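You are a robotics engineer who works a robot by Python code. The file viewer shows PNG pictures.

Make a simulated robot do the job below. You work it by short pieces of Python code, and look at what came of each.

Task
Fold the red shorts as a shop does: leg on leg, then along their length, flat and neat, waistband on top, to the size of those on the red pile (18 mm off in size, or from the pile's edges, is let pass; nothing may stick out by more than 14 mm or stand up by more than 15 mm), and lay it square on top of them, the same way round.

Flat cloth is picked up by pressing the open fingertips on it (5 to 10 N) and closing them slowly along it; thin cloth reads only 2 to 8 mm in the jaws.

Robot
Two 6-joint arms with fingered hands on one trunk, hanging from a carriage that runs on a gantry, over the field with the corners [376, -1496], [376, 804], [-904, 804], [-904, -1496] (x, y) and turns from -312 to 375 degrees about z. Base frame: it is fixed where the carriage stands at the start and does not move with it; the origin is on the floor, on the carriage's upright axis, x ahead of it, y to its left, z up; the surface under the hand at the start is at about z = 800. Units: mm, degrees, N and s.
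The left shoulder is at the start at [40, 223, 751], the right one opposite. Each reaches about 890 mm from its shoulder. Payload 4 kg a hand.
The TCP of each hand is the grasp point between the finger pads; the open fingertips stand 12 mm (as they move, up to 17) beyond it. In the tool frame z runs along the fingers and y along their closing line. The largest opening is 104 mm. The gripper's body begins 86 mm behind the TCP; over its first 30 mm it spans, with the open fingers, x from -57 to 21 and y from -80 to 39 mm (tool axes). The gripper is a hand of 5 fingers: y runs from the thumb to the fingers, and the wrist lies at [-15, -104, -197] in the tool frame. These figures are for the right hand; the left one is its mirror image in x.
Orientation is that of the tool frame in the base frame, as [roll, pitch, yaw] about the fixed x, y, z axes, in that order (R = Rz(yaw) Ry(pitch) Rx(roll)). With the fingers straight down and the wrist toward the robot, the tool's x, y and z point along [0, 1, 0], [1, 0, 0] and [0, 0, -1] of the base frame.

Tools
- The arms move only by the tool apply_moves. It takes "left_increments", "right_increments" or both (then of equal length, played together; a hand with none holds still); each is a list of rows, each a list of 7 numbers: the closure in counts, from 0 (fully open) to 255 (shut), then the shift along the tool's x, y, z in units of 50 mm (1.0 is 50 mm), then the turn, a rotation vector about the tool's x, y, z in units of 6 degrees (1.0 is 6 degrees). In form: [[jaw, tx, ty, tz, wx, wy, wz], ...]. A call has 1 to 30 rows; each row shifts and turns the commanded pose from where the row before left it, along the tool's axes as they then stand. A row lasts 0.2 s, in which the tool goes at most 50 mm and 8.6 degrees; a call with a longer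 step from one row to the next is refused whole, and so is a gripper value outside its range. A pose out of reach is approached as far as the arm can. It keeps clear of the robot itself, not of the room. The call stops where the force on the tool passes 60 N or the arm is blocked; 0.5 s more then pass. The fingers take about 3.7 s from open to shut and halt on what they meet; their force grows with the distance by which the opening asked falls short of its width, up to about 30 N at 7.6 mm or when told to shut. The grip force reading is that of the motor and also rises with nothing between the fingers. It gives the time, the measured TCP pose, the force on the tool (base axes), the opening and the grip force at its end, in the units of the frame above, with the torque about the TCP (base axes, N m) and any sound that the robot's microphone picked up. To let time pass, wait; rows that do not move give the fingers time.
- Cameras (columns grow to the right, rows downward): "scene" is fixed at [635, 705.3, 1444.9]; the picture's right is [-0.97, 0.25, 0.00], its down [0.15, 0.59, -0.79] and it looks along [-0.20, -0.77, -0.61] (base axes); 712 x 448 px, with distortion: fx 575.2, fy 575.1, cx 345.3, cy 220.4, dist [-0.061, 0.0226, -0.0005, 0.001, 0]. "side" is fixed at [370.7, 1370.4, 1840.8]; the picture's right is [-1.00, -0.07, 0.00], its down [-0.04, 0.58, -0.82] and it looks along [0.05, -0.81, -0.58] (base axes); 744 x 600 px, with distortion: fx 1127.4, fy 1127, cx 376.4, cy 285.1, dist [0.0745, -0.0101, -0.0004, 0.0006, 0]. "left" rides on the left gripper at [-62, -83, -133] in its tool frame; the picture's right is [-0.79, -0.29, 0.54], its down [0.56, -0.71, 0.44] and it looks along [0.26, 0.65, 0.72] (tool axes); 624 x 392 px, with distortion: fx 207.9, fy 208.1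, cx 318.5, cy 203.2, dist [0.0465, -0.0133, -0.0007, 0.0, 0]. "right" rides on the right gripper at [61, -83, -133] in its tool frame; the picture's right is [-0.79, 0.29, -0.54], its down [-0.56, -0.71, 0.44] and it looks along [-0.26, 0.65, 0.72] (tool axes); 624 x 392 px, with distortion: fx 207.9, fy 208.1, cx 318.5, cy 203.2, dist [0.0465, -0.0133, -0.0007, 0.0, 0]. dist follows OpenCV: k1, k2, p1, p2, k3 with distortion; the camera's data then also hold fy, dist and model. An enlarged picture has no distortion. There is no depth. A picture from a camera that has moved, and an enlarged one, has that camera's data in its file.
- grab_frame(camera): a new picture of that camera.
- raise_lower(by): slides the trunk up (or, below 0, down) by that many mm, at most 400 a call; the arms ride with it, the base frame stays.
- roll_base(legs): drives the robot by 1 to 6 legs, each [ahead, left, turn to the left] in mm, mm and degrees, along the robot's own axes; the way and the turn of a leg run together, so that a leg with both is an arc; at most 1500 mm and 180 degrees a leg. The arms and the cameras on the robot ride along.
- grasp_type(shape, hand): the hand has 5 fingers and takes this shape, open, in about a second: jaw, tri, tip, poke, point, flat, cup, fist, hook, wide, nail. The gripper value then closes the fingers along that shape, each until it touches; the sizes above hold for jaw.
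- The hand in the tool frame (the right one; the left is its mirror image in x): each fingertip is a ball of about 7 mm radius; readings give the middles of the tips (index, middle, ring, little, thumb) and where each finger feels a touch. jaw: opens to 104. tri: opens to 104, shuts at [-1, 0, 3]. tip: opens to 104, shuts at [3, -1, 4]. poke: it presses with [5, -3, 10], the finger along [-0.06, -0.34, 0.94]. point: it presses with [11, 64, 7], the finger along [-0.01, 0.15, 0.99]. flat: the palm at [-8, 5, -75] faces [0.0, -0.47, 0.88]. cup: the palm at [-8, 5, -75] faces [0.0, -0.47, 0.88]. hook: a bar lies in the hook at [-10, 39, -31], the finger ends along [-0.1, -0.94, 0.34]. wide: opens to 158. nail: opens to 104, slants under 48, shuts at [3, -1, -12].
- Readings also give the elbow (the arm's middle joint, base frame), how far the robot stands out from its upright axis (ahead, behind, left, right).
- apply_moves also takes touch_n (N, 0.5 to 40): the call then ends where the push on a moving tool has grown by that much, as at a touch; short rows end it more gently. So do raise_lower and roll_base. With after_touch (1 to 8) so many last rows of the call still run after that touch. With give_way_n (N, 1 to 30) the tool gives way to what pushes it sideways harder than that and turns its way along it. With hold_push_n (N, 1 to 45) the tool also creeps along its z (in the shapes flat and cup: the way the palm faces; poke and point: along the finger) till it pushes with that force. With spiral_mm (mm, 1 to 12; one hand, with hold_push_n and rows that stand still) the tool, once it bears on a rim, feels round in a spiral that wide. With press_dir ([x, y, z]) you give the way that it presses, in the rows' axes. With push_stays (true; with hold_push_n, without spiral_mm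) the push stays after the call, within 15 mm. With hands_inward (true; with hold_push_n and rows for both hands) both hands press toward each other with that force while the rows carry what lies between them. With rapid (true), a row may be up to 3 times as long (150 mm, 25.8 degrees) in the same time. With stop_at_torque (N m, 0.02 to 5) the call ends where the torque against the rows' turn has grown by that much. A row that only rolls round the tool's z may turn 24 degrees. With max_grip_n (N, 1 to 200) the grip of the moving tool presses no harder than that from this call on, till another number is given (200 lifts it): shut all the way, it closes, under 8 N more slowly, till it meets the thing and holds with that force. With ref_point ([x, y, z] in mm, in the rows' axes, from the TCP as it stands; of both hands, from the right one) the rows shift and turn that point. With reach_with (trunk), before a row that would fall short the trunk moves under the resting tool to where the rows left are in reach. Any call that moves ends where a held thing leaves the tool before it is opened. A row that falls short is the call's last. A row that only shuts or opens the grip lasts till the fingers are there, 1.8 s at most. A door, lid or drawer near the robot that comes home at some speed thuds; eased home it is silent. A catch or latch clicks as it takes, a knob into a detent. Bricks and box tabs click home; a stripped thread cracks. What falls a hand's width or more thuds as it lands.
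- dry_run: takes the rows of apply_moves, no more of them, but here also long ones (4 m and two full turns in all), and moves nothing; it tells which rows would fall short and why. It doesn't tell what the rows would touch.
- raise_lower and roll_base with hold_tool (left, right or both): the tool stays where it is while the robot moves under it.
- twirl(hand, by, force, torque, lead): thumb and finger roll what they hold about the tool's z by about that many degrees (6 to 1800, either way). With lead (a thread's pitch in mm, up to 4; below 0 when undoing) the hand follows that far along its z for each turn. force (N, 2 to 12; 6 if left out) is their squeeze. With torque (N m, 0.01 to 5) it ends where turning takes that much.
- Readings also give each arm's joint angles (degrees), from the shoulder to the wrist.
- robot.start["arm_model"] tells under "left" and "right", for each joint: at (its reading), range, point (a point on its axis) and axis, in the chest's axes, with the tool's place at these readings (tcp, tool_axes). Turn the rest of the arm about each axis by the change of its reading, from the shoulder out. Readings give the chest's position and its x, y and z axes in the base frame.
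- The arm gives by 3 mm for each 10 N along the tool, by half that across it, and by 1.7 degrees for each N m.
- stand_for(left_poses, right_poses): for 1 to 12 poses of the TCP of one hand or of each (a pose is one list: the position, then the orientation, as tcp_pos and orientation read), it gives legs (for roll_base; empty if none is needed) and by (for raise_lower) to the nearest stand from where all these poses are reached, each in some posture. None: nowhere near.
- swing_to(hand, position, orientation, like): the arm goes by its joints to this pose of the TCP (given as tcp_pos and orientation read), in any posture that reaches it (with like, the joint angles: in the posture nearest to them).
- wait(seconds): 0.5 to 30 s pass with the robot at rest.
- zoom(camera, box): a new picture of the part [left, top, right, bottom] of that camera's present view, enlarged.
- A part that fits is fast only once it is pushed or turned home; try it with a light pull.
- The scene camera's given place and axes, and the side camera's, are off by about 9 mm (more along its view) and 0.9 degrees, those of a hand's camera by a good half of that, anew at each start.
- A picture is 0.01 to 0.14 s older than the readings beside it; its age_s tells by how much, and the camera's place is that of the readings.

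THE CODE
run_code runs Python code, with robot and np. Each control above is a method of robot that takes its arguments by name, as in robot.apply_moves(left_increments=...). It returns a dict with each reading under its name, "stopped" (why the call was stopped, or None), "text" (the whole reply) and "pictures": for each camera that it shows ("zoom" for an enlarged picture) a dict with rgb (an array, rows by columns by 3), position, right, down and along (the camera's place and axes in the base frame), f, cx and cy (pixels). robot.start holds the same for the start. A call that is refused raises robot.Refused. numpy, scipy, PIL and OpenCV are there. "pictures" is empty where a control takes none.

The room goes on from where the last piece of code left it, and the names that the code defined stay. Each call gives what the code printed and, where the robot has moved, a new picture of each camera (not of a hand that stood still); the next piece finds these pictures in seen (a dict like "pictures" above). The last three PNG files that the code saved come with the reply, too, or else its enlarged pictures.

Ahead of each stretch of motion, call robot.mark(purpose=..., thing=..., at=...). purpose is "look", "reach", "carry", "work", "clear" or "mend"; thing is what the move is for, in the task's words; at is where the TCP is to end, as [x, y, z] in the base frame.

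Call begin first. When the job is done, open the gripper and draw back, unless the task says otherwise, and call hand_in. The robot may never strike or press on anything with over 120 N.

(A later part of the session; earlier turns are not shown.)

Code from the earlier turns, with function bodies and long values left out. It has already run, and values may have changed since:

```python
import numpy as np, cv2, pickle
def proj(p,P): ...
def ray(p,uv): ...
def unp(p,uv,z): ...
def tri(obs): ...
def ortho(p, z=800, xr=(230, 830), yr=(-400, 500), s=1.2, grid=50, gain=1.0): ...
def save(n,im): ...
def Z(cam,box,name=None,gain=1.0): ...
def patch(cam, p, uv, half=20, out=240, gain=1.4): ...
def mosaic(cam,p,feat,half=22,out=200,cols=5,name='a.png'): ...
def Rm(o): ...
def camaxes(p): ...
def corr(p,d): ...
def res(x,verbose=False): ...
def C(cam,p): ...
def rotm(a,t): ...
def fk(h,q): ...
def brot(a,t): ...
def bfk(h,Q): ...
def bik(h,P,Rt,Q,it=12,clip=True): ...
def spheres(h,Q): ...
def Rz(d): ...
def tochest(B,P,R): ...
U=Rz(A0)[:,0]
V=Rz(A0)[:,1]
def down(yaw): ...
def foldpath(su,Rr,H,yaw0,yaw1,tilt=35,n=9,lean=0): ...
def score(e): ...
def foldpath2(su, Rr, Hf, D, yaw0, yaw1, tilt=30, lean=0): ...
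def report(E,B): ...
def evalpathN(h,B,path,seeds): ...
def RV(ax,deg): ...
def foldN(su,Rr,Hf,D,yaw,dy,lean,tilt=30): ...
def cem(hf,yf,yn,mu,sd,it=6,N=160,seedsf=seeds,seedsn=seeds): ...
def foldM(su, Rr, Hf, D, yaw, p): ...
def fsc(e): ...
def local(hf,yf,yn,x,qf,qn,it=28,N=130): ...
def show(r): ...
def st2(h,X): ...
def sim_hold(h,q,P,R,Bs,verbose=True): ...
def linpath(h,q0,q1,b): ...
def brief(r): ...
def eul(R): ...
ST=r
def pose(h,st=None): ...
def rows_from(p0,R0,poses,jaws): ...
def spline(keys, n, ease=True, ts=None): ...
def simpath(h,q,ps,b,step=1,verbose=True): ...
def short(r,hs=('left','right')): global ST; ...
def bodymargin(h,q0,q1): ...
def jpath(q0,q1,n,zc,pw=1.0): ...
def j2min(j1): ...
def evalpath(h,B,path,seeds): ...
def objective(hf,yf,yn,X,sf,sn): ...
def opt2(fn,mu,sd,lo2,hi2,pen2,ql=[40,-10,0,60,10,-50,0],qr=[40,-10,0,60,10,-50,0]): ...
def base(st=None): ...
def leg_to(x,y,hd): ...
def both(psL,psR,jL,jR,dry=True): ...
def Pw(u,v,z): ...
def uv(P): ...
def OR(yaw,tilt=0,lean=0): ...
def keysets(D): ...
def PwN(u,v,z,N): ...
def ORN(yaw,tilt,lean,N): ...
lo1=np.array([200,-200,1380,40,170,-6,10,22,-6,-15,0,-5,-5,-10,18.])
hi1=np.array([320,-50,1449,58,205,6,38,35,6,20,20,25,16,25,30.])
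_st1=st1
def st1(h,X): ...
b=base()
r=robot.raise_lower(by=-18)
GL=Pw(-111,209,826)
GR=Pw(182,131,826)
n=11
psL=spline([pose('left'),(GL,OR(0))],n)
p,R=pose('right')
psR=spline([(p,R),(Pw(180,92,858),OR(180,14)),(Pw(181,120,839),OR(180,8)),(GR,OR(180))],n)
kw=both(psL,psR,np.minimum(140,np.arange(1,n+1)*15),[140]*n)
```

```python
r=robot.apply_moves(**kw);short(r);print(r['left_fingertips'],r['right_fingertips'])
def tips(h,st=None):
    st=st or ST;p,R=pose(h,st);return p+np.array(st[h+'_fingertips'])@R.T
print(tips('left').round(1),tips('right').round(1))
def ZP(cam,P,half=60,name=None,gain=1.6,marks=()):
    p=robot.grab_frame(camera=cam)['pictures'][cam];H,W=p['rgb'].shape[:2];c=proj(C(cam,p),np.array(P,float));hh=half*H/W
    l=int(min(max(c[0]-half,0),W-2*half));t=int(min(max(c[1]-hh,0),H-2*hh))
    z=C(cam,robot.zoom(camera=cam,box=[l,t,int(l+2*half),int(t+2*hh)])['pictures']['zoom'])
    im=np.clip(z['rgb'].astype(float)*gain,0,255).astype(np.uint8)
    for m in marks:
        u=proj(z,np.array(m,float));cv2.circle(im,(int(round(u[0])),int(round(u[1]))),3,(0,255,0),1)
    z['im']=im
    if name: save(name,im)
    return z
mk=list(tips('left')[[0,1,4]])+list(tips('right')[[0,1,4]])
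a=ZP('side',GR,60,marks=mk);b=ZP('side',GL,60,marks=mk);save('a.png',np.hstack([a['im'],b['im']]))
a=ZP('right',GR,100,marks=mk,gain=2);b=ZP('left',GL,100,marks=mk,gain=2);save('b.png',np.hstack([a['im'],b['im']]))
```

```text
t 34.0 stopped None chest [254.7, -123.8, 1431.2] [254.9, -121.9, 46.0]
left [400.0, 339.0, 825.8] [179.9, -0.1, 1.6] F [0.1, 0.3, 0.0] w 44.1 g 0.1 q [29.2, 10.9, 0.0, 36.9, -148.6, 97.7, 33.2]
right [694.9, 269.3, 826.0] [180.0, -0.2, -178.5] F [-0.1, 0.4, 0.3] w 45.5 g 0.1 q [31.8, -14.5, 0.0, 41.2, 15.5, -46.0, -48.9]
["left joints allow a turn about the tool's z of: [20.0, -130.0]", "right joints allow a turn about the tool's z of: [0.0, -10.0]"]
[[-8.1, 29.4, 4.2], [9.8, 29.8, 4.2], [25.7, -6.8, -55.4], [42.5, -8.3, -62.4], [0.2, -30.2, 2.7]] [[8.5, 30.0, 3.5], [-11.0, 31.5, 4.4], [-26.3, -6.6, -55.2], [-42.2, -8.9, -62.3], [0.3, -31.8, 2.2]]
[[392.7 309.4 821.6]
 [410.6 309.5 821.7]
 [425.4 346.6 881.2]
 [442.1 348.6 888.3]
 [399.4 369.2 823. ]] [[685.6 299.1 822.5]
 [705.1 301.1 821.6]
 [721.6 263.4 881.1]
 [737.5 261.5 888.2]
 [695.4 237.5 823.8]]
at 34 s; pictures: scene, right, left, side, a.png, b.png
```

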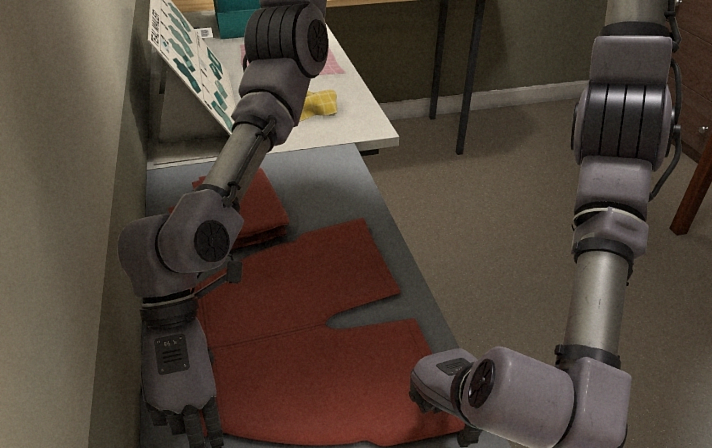

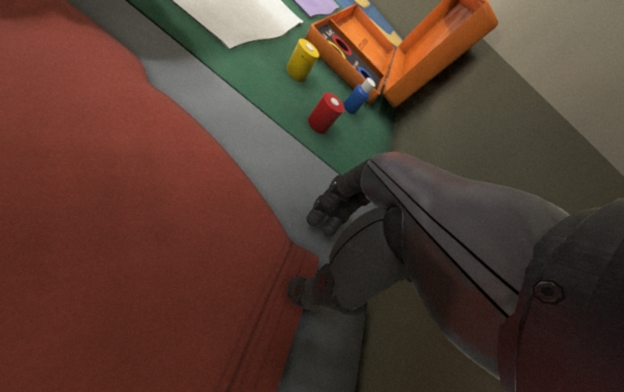

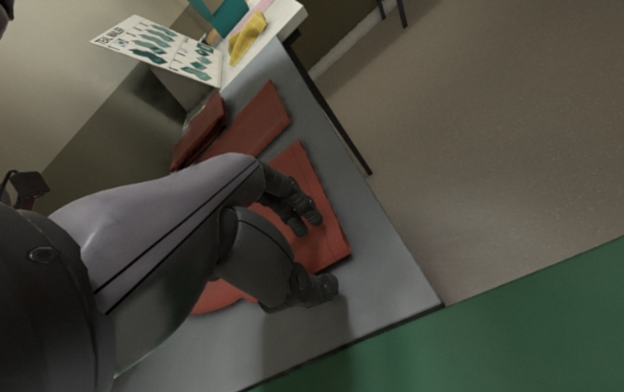

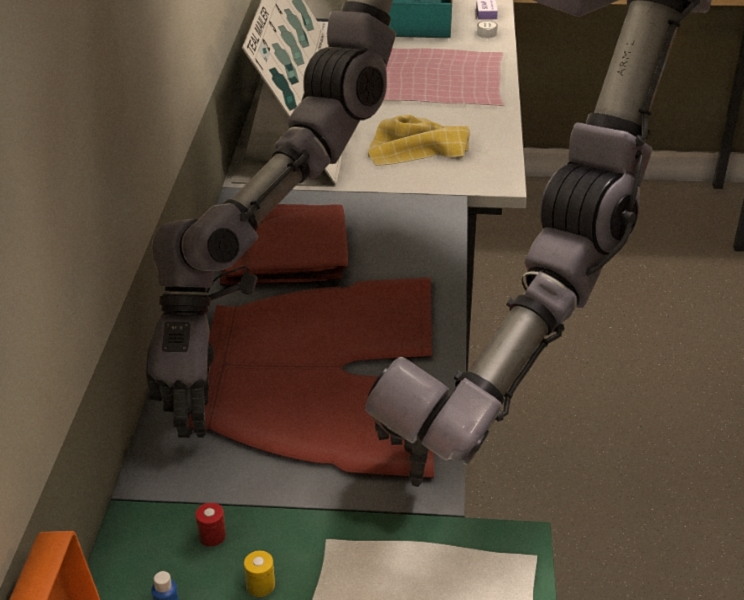

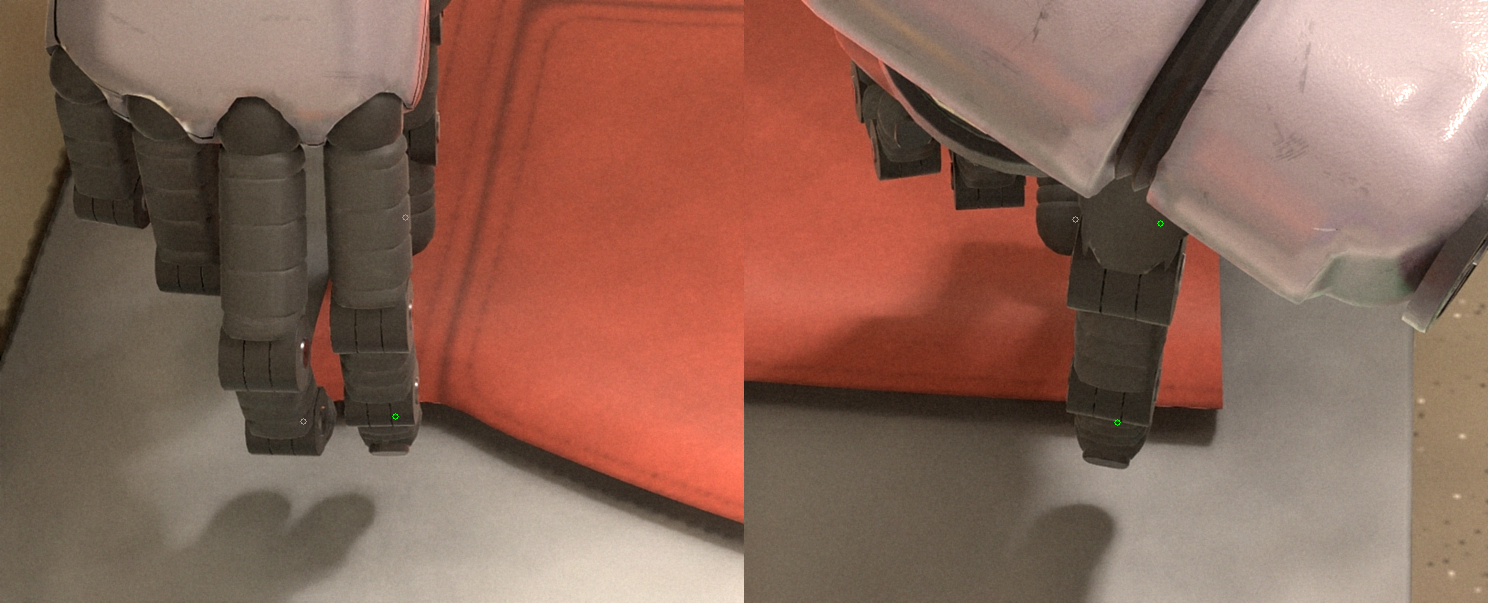

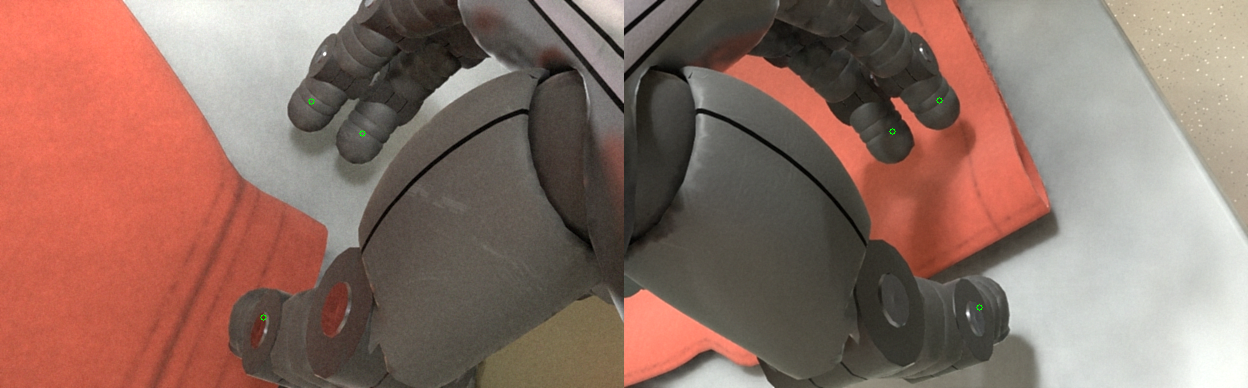

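```python
rows=[[140,0,0,0.1,0,0,0]]*2+[[140,0,0,0,0,0,0]]*5
r=robot.apply_moves(left_increments=rows,right_increments=rows,hold_push_n=6);short(r);print(r['text'])
def look2(half=60,hh=100):
    pl,pr=pose('left')[0],pose('right')[0]
    a=ZP('side',pr,half);b=ZP('side',pl,half);save('a.png',np.hstack([a['im'],b['im']]))
    a=ZP('right',pr,hh,gain=2);b=ZP('left',pl,hh,gain=2);save('b.png',np.hstack([a['im'],b['im']]))
look2()
```

```text
t 35.6 stopped None chest [254.9, -123.5, 1431.1] [254.9, -121.9, 46.0]
left [400.6, 339.7, 813.0] [179.6, -0.1, 1.6] F [-0.6, 0.3, 6.0] w 47.3 g 0.1 q [31.6, 10.6, 0.0, 30.0, -149.1, 94.1, 30.8]
right [695.1, 271.3, 814.0] [-179.8, -0.2, -178.6] F [-1.0, -0.9, 5.4] w 46.7 g 0.0 q [34.6, -14.2, 0.0, 34.0, 17.0, -41.8, -50.2]
["left joints allow a turn about the tool's z of: [20.0, -130.0]", "right joints allow a turn about the tool's z of: [10.0, -10.0]"]
t: 35.6
left_tcp_pos: [400.6, 339.7, 813.0]
left_orientation: [179.6, -0.1, 1.6]
left_ft_force: [-0.6, 0.3, 6.0]
left_mean force: [-0.69, -0.08, 6.65]
left_ft_torque: [-0.21, -0.04, 0.04]
left_gripper_width: 47.3
left_grip_force: 0.1
left_shape: tri
left_fingertips: [[-7.8, 31.4, 4.7], [9.8, 29.8, 4.2], [25.7, -6.8, -55.4], [42.5, -8.3, -62.4], [-0.4, -31.5, 2.9]]
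left_joint angles: [31.6, 10.6, 0.0, 30.0, -149.1, 94.1, 30.8]
left_elbow: [218.0, 250.0, 1159.0]
right_tcp_pos: [695.1, 271.3, 814.0]
right_orientation: [-179.8, -0.2, -178.6]
right_ft_force: [-1.0, -0.9, 5.4]
right_mean force: [-1.27, -0.89, 7.61]
right_ft_torque: [-0.22, 0.07, -0.02]
right_gripper_width: 46.7
right_grip_force: 0.0
right_shape: tri
right_fingertips: [[8.5, 30.0, 3.5], [-11.0, 31.5, 4.4], [-26.3, -6.6, -55.2], [-42.2, -8.9, -62.3], [-0.1, -32.2, 2.6]]
right_joint angles: [34.6, -14.2, 0.0, 34.0, 17.0, -41.8, -50.2]
right_elbow: [531.0, -37.0, 1174.0]
left joints allow a turn about the tool's z of: [20.0, -130.0]
right joints allow a turn about the tool's z of: [10.0, -10.0]
trunk travel left (down, up): [-764.0, 36.0]
robot x, y, heading: [254.9, -121.9, 46.0]
stands out: [650.0, 90.0, 390.0, 290.0]
chest position: [254.9, -123.5, 1431.1]
chest axes: [[0.6951, 0.7189, 0.0004], [-0.7189, 0.6951, 0.0001], [-0.0002, -0.0003, 1.0]]
at 36 s; pictures: scene, right, left, side, a.png, b.png
```

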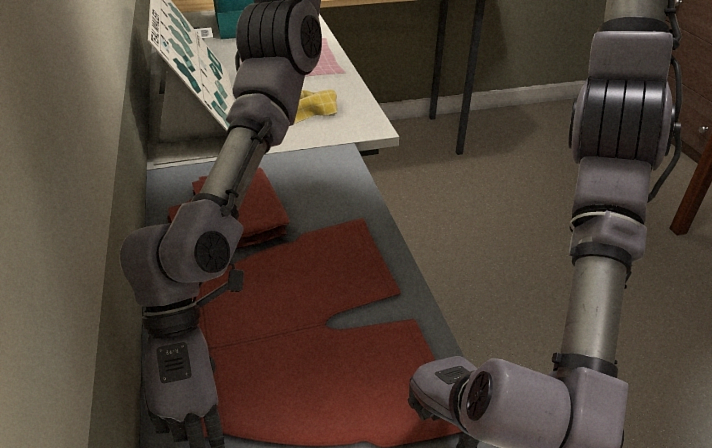

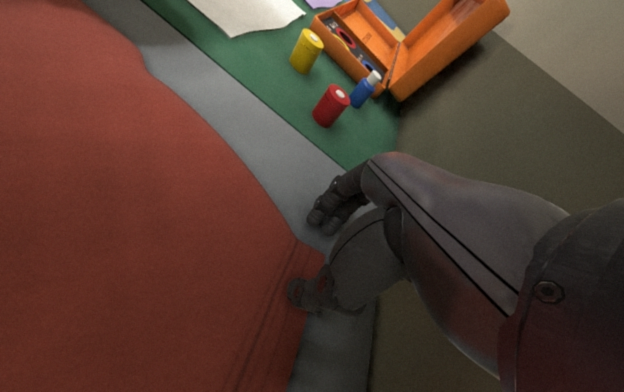

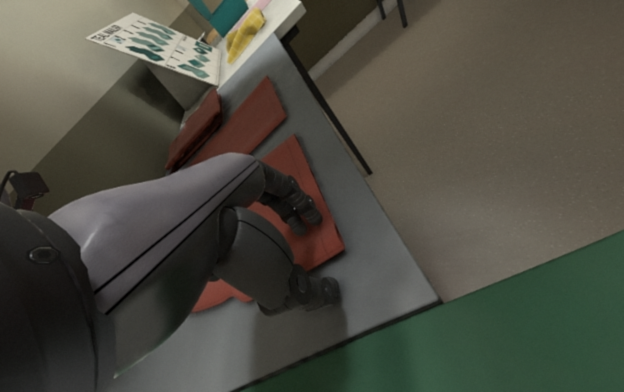

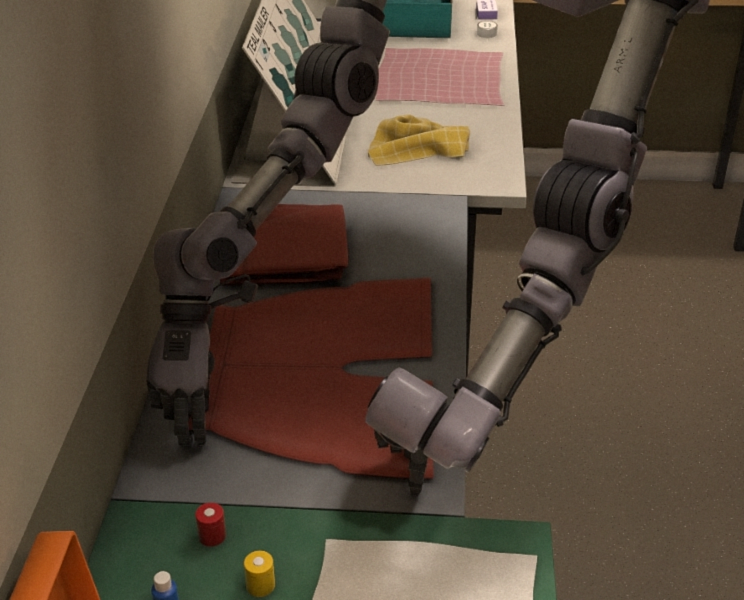

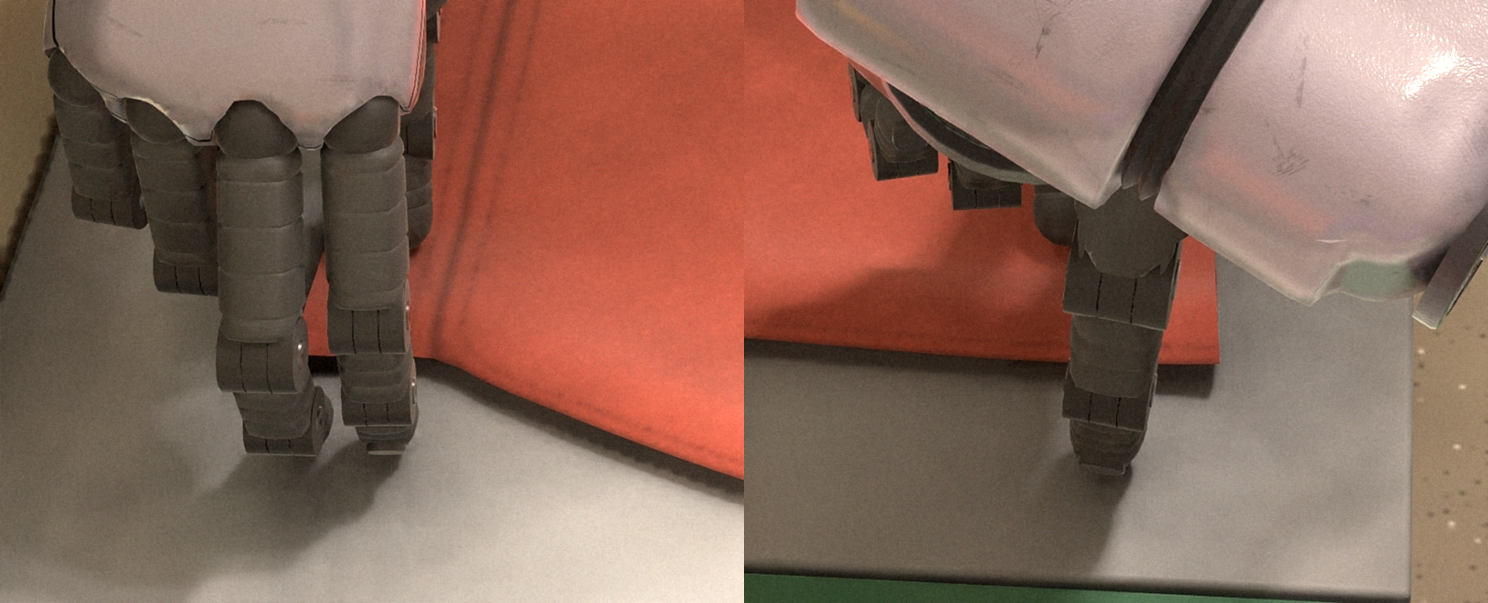

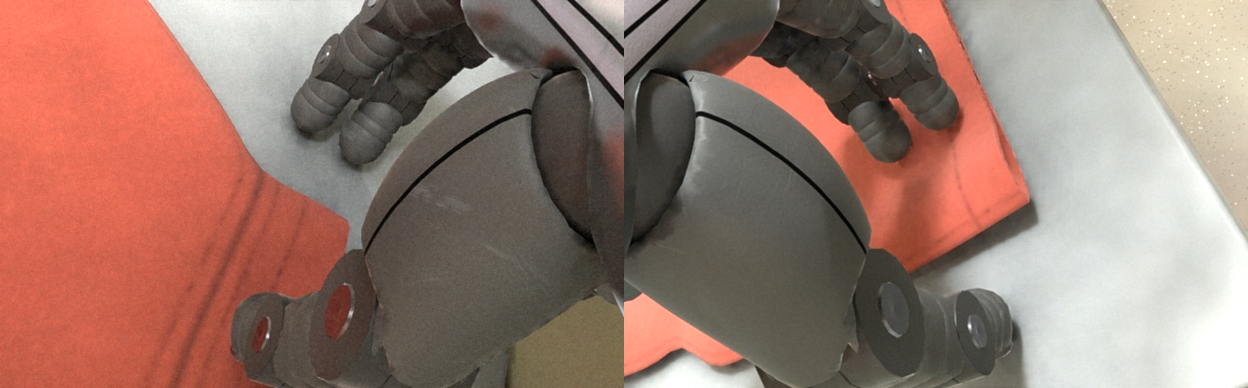

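```python
def closing(h,tilt,n0=2,n=12,shift=20):
    p,R=pose(h);out=[];jw=[]
    for k in range(1,n0+n+2):
        ft=min(k/(n0+2),1);fc=np.clip((k-n0)/(n-1),0,1)
        Rn=RV(U,tilt*ft)[0]@R;out.append((p-V*shift*fc+[0,0,-1.2*ft*(1-fc)],Rn));jw.append(min(255,round(140+115*np.clip((k-n0)/n,0,1))))
    return out,jw
psL,jL=closing('left',-2.5);psR,jR=closing('right',-3)
simpath('left',ST['left_joint angles'],psL,base(),2);simpath('right',ST['right_joint angles'],psR,base(),2)
kw=both(psL,psR,jL,jR);print(jL)
```

```text
left [401. 340. 813.] [  33.   11.    0.   28. -149.   94.   30.] err [0.] sv [0.15] wall 319.0 low 921.0 body 253.0
left [401. 338. 812.] [  34.   11.    0.   25. -149.   93.   29.] err [0.] sv [0.13] wall 319.0 low 919.0 body 254.0
left [401. 334. 812.] [  34.   11.    0.   25. -148.   94.   29.] err [0.] sv [0.13] wall 319.0 low 918.0 body 254.0
left [401. 331. 812.] [  33.   10.    0.   27. -148.   94.   30.] err [0.] sv [0.15] wall 319.0 low 918.0 body 252.0
left [401. 327. 813.] [  32.   10.    0.   29. -148.   95.   31.] err [0.] sv [0.16] wall 319.0 low 918.0 body 250.0
left [401. 323. 813.] [  31.   10.    0.   31. -148.   96.   31.] err [0.] sv [0.17] wall 318.0 low 918.0 body 248.0
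left [401. 320. 813.] [  30.   10.    0.   32. -148.   96.   32.] err [0.] sv [0.18] wall 318.0 low 919.0 body 246.0
left [401. 320. 813.] [  30.   10.    0.   32. -148.   96.   32.] err [0.] sv [0.18] wall 318.0 low 919.0 body 246.0
right [695. 271. 814.] [ 35. -14.   0.  33.  16. -42. -49.] err [0.] sv [0.14] wall 18.0 low 924.0 body 168.0
right [695. 269. 813.] [ 36. -15.   0.  31.  14. -42. -48.] err [0.] sv [0.13] wall 18.0 low 925.0 body 169.0
right [695. 266. 813.] [ 36. -15.   0.  32.  13. -43. -47.] err [0.] sv [0.14] wall 18.0 low 926.0 body 168.0
right [695. 262. 813.] [ 34. -14.   0.  35.  13. -44. -47.] err [0.] sv [0.16] wall 18.0 low 926.0 body 166.0
right [695. 259. 814.] [ 33. -14.   0.  37.  13. -45. -47.] err [0.] sv [0.18] wall 18.0 low 927.0 body 165.0
right [696. 255. 814.] [ 32. -14.   0.  39.  13. -46. -47.] err [0.] sv [0.19] wall 18.0 low 927.0 body 163.0
right [696. 251. 814.] [ 31. -14.   0.  41.  13. -47. -47.] err [0.] sv [0.21] wall 17.0 low 927.0 body 162.0
right [696. 251. 814.] [ 31. -14.   0.  41.  13. -47. -47.] err [0.] sv [0.21] wall 17.0 low 927.0 body 162.0
max step 1.8 0.8
['every row is in reach']
[140, 140, 150, 159, 169, 178, 188, 198, 207, 217, 226, 236, 245, 255, 255]
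at 36 s; pictures: scene, side
```

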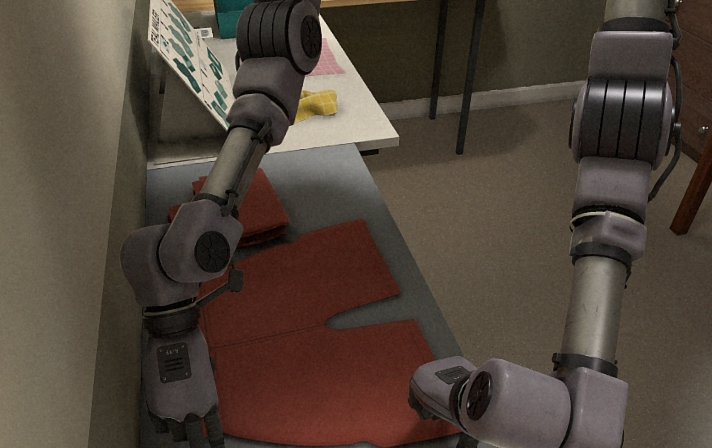

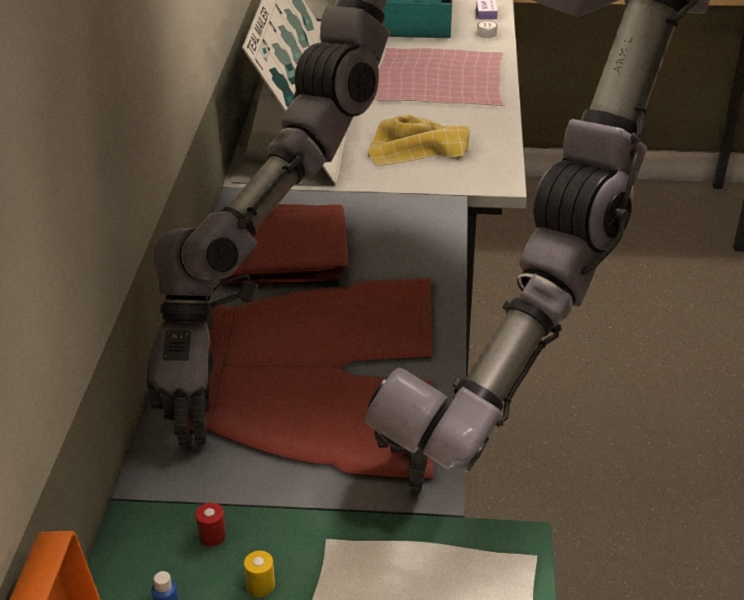

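```python
r=robot.apply_moves(**kw,hold_push_n=6);short(r);print(r['text']);look2()
```

```text
t 39.1 stopped None chest [254.8, -122.9, 1431.3] [254.9, -121.9, 46.0]
left [401.1, 322.0, 812.1] [177.3, 0.2, 1.5] F [-0.9, 1.2, 9.1] w 5.5 g 29.6 q [30.2, 9.8, 0.0, 31.2, -148.3, 95.7, 31.7]
right [695.7, 254.6, 812.3] [-177.4, -0.1, -178.5] F [-1.9, 2.6, 8.4] w 4.3 g 30.2 q [31.6, -14.0, 0.0, 39.3, 13.8, -45.9, -48.2]
["left joints allow a turn about the tool's z of: [20.0, -130.0]", "right joints allow a turn about the tool's z of: [0.0, -10.0]", 'right_touch: [[9.9, 10.5, 11.9], -, -, -, -]']
t: 39.1
left_tcp_pos: [401.1, 322.0, 812.1]
left_orientation: [177.3, 0.2, 1.5]
left_ft_force: [-0.9, 1.2, 9.1]
left_mean force: [-0.64, 1.46, 7.2]
left_ft_torque: [-0.14, 0.05, 0.0]
left_gripper_width: 5.5
left_grip_force: 29.6
left_shape: tri
left_fingertips: [[-6.4, 10.1, 2.6], [10.2, 9.8, 2.7], [26.9, -4.9, -65.4], [42.5, -7.3, -69.5], [-0.9, -3.9, 1.4]]
left_joint angles: [30.2, 9.8, 0.0, 31.2, -148.3, 95.7, 31.7]
left_elbow: [217.0, 242.0, 1154.0]
right_tcp_pos: [695.7, 254.6, 812.3]
right_orientation: [-177.4, -0.1, -178.5]
right_ft_force: [-1.9, 2.6, 8.4]
right_mean force: [-1.19, 2.48, 7.16]
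right_ft_torque: [0.09, 0.09, -0.02]
right_gripper_width: 4.3
right_grip_force: 30.2
right_shape: tri
right_fingertips: [[6.7, 9.9, 3.8], [-9.9, 5.0, 0.8], [-27.3, -5.2, -64.9], [-42.8, -7.1, -70.2], [1.0, 0.0, -1.0]]
right_touch: [[9.9, 10.5, 11.9], -, -, -, -]
right_joint angles: [31.6, -14.0, 0.0, 39.3, 13.8, -45.9, -48.2]
right_elbow: [523.0, -48.0, 1163.0]
left joints allow a turn about the tool's z of: [20.0, -130.0]
right joints allow a turn about the tool's z of: [0.0, -10.0]
trunk travel left (down, up): [-764.0, 36.0]
robot x, y, heading: [254.9, -121.9, 46.0]
stands out: [640.0, 90.0, 380.0, 290.0]
chest position: [254.8, -122.9, 1431.3]
chest axes: [[0.695, 0.719, 0.001], [-0.719, 0.695, 0.0008], [-0.0002, -0.0013, 1.0]]
at 39 s; pictures: scene, right, left, side, a.png, b.png
```

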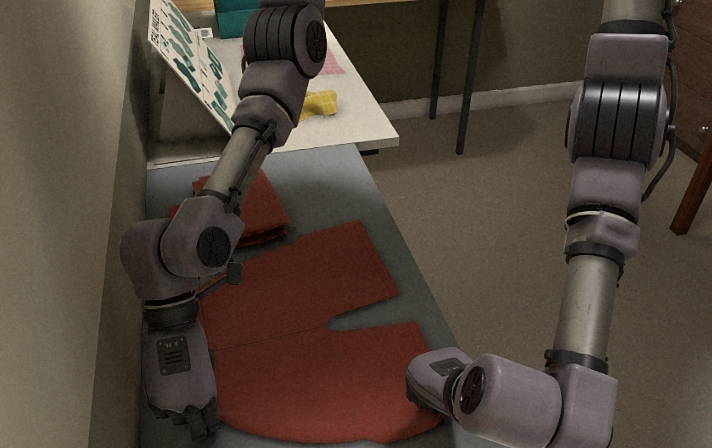

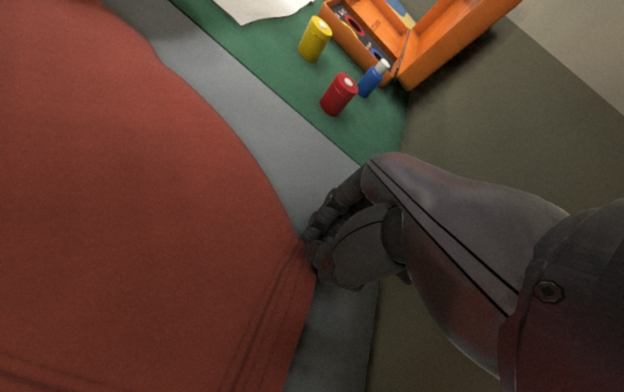

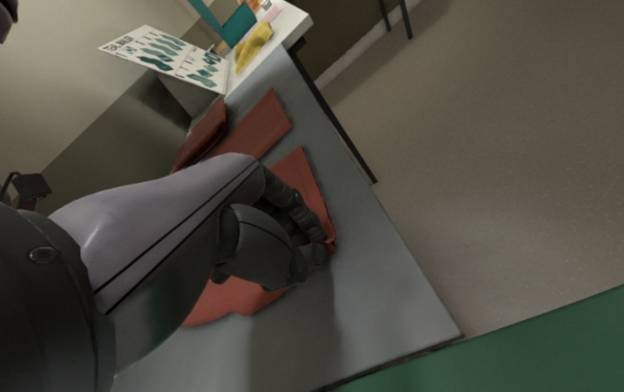

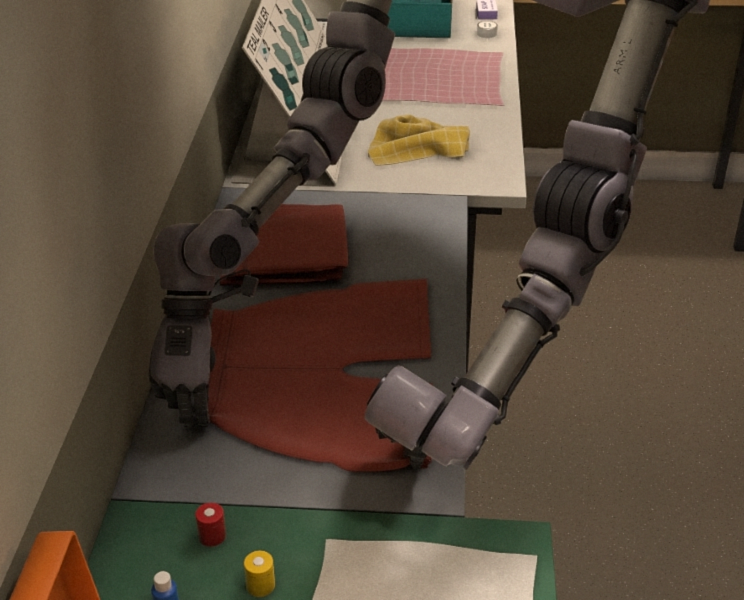

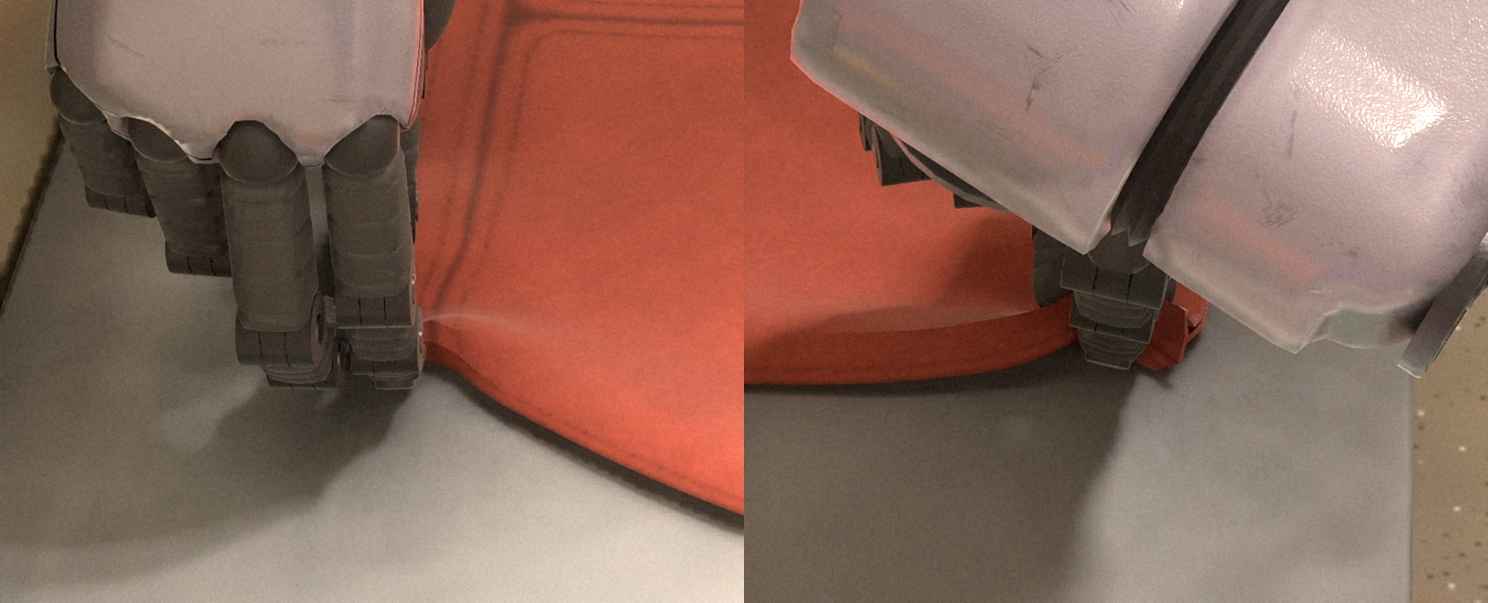

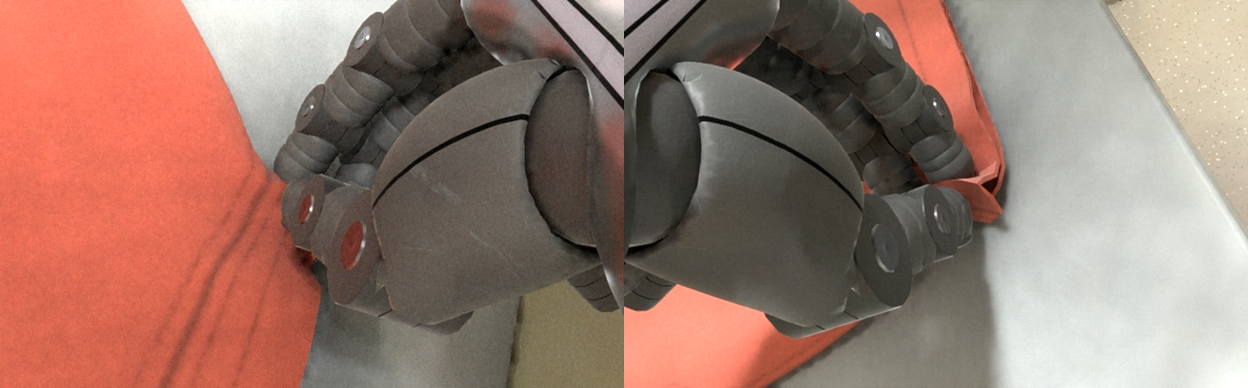

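```python
def top(z=807,xr=(330,770),yr=(-130,380),s=1.8,name='a.png',gain=1.6,grid=50,boxes=([170,260,470,500],[150,200,500,448])):
    a=C('side',Z('side',boxes[0]));b=C('scene',Z('scene',boxes[1]))
    save(name,np.hstack([ortho(a,z=z,xr=xr,yr=yr,s=s,gain=gain,grid=grid),ortho(b,z=z,xr=xr,yr=yr,s=s,gain=gain,grid=grid)]));return a,b
_=top()
```

```text
at 39 s; pictures: a.png
```

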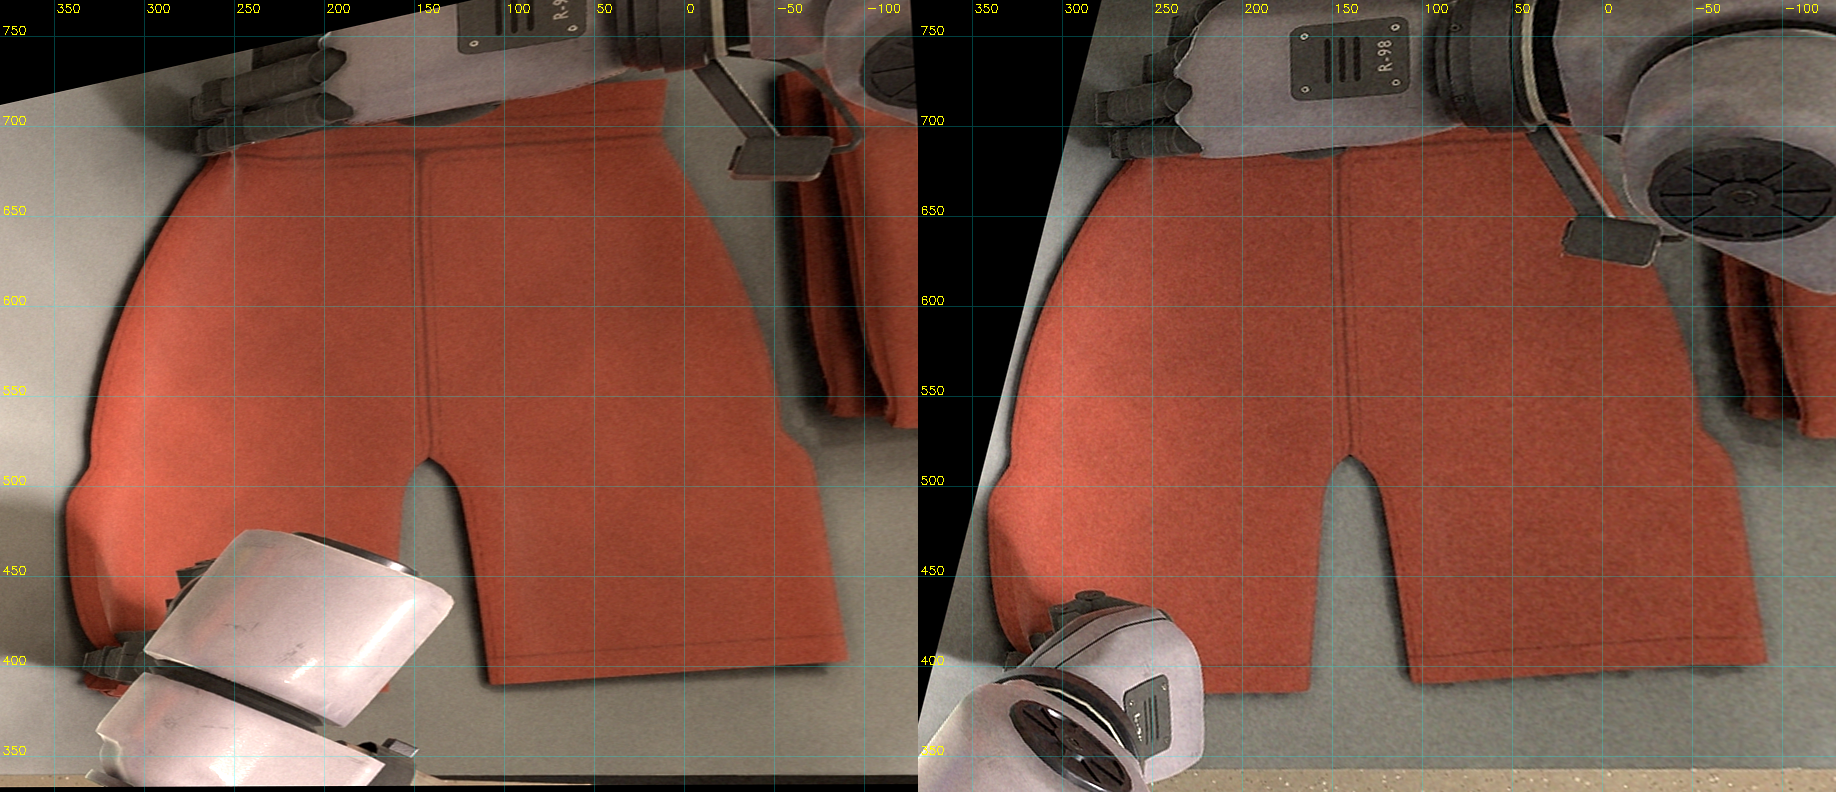

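```python
A0=2.1;U=Rz(A0)[:,0];V=Rz(A0)[:,1];C0=np.array([517,140.5,0])
print(uv(pose('left')[0]),uv(pose('right')[0]))
n=12;ts=[0,.25,.6,1]
psL=spline([pose('left'),(Pw(-109,177,848),OR(1,0,4)),(Pw(-107,152,905),OR(5,6,11)),(Pw(-104,100,950),OR(10,13,18))],n,ts=ts)
psR=spline([pose('right'),(Pw(182,106,826),OR(180,6)),(Pw(181,103,843),OR(180,18)),(Pw(180,97,860),OR(180,28))],n,ts=ts)
simpath('left',ST['left_joint angles'],psL,base(),3);simpath('right',ST['right_joint angles'],psR,base(),3)
kw=both(psL,psR,[255]*n,[255]*n)
# second half, checked from the shifted stand
b2=base();b2[:2]-=V[:2]*197
for h,k,q in(('left',[(Pw(-104,-97,950),OR(10,13,18)),(Pw(-107,-150,905),OR(11,16,15)),(Pw(-109,-186,826),OR(10,20,12))],[0,9,0,100,-140,105,46]),('right',[(Pw(180,-100,860),OR(180,28)),(Pw(183,-114,826),OR(180,28))],[14,-3,0,65,70,-43,-85])): simpath(h,q,k,b2)
```

```text
[-109.17132771  185.62510931  812.1       ] [182.76103113 107.47513898 812.3       ]
left [401. 321. 819.] [  28.   10.    0.   37. -147.   98.   33.] err [0.] sv [0.21] wall 320.0 low 925.0 body 245.0
left [402. 311. 855.] [  19.   11.    0.   58. -142.  103.   40.] err [0.] sv [0.35] wall 333.0 low 965.0 body 238.0
left [405. 288. 906.] [   9.   12.    0.   81. -136.  103.   49.] err [0.] sv [0.48] wall 335.0 low 1021.0 body 232.0
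left [408. 254. 939.] [   2.   12.    0.   97. -135.  101.   55.] err [0.] sv [0.49] wall 335.0 low 1033.0 body 223.0
left [409. 237. 950.] [  -1.   11.    0.  103. -136.  100.   56.] err [0.] sv [0.46] wall 335.0 low 1030.0 body 216.0
right [696. 254. 815.] [ 30. -14.   0.  42.  16. -46. -50.] err [0.] sv [0.22] wall 17.0 low 925.0 body 162.0
right [695. 253. 828.] [ 24. -12.   0.  54.  25. -48. -56.] err [0.] sv [0.28] wall 16.0 low 927.0 body 158.0
right [694. 250. 843.] [ 18.  -9.   0.  63.  40. -47. -65.] err [0.] sv [0.29] wall 16.0 low 923.0 body 161.0
right [694. 246. 855.] [ 15.  -7.   0.  67.  51. -46. -72.] err [0.] sv [0.28] wall 16.0 low 920.0 body 166.0
right [693. 244. 860.] [ 14.  -6.   0.  69.  56. -46. -74.] err [0.] sv [0.27] wall 16.0 low 918.0 body 169.0
max step 19.7 3.6
['every row is in reach']
left [417.  40. 950.] [  -1.   11.    0.  103. -136.  100.   56.] err [0.] sv [0.46] wall 328.0 low 1030.0 body 216.0
left [416. -13. 905.] [  -9.    2.    0.  105. -149.   96.   53.] err [0.] sv [0.44] wall 325.0 low 1018.0 body 176.0
left [415. -49. 826.] [ -14.   -6.    0.   96. -162.   83.   46.] err [0.] sv [0.46] wall 323.0 low 948.0 body 144.0
right [701.  47. 860.] [ 14.  -6.   0.  69.  56. -46. -74.] err [0.] sv [0.27] wall 9.0 low 918.0 body 169.0
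right [704.  33. 826.] [ 16.  -3.   0.  60.  64. -43. -83.] err [0.] sv [0.22] wall 5.0 low 884.0 body 180.0
at 39 s; pictures: scene, side
```

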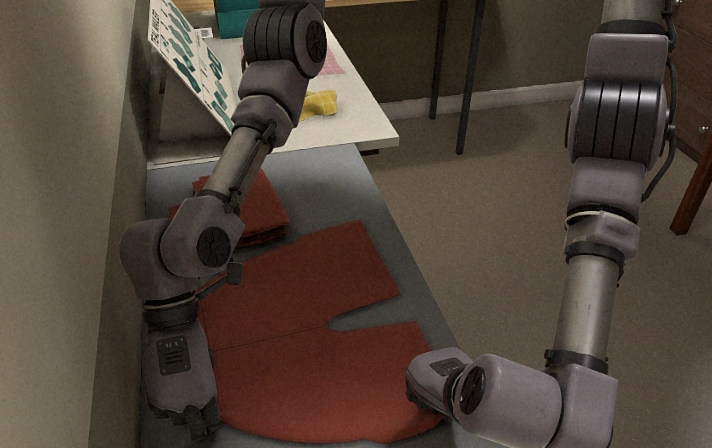

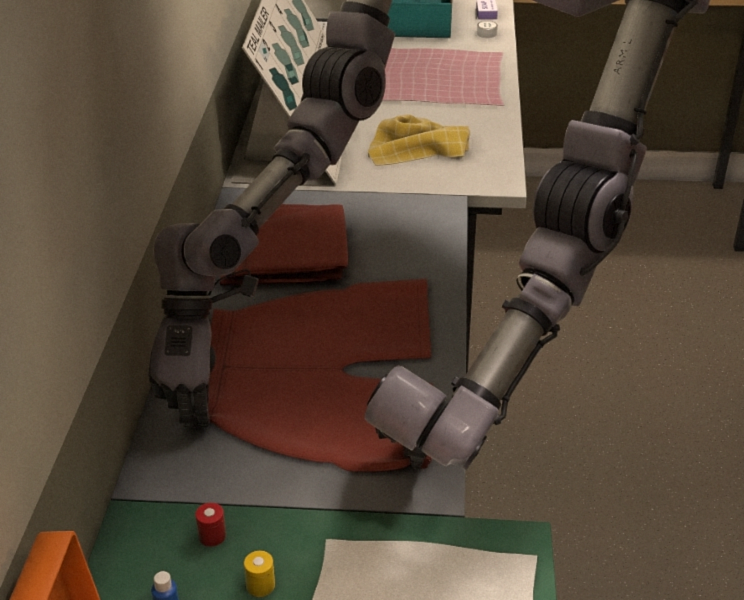

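```python
psR=spline([pose('right'),(Pw(182,106,826),OR(180,6)),(Pw(181,103,843),OR(180,18,1.5)),(Pw(180,97,860),OR(180,28,4))],n,ts=ts)
kw=both(psL,psR,[255]*n,[255]*n)
robot.mark(purpose='work',thing='red shorts: fold the left leg onto the right leg',at=Pw(183,-114,826).round(0).tolist())
r=robot.apply_moves(**kw);short(r);look2(90,120)
```

```text
max step 19.7 3.6
['every row is in reach']
t 42.0 stopped None chest [254.7, -123.7, 1431.2] [254.9, -121.9, 46.0]
left [408.2, 233.2, 946.7] [-169.5, -19.6, 8.4] F [0.5, 0.9, -0.5] w 3.5 g 29.5 q [-2.1, 10.3, 0.0, 102.9, -136.5, 99.5, 56.0]
right [692.8, 239.6, 856.3] [152.3, 3.9, -179.7] F [-0.9, 0.1, 0.1] w 0.0 g 30.0 q [12.0, -7.2, 0.0, 71.0, 52.6, -42.4, -75.7]
["left joints allow a turn about the tool's z of: [20.0, -110.0]", "right joints allow a turn about the tool's z of: [10.0, -90.0]"]
at 42 s; pictures: scene, right, left, side, a.png, b.png
```

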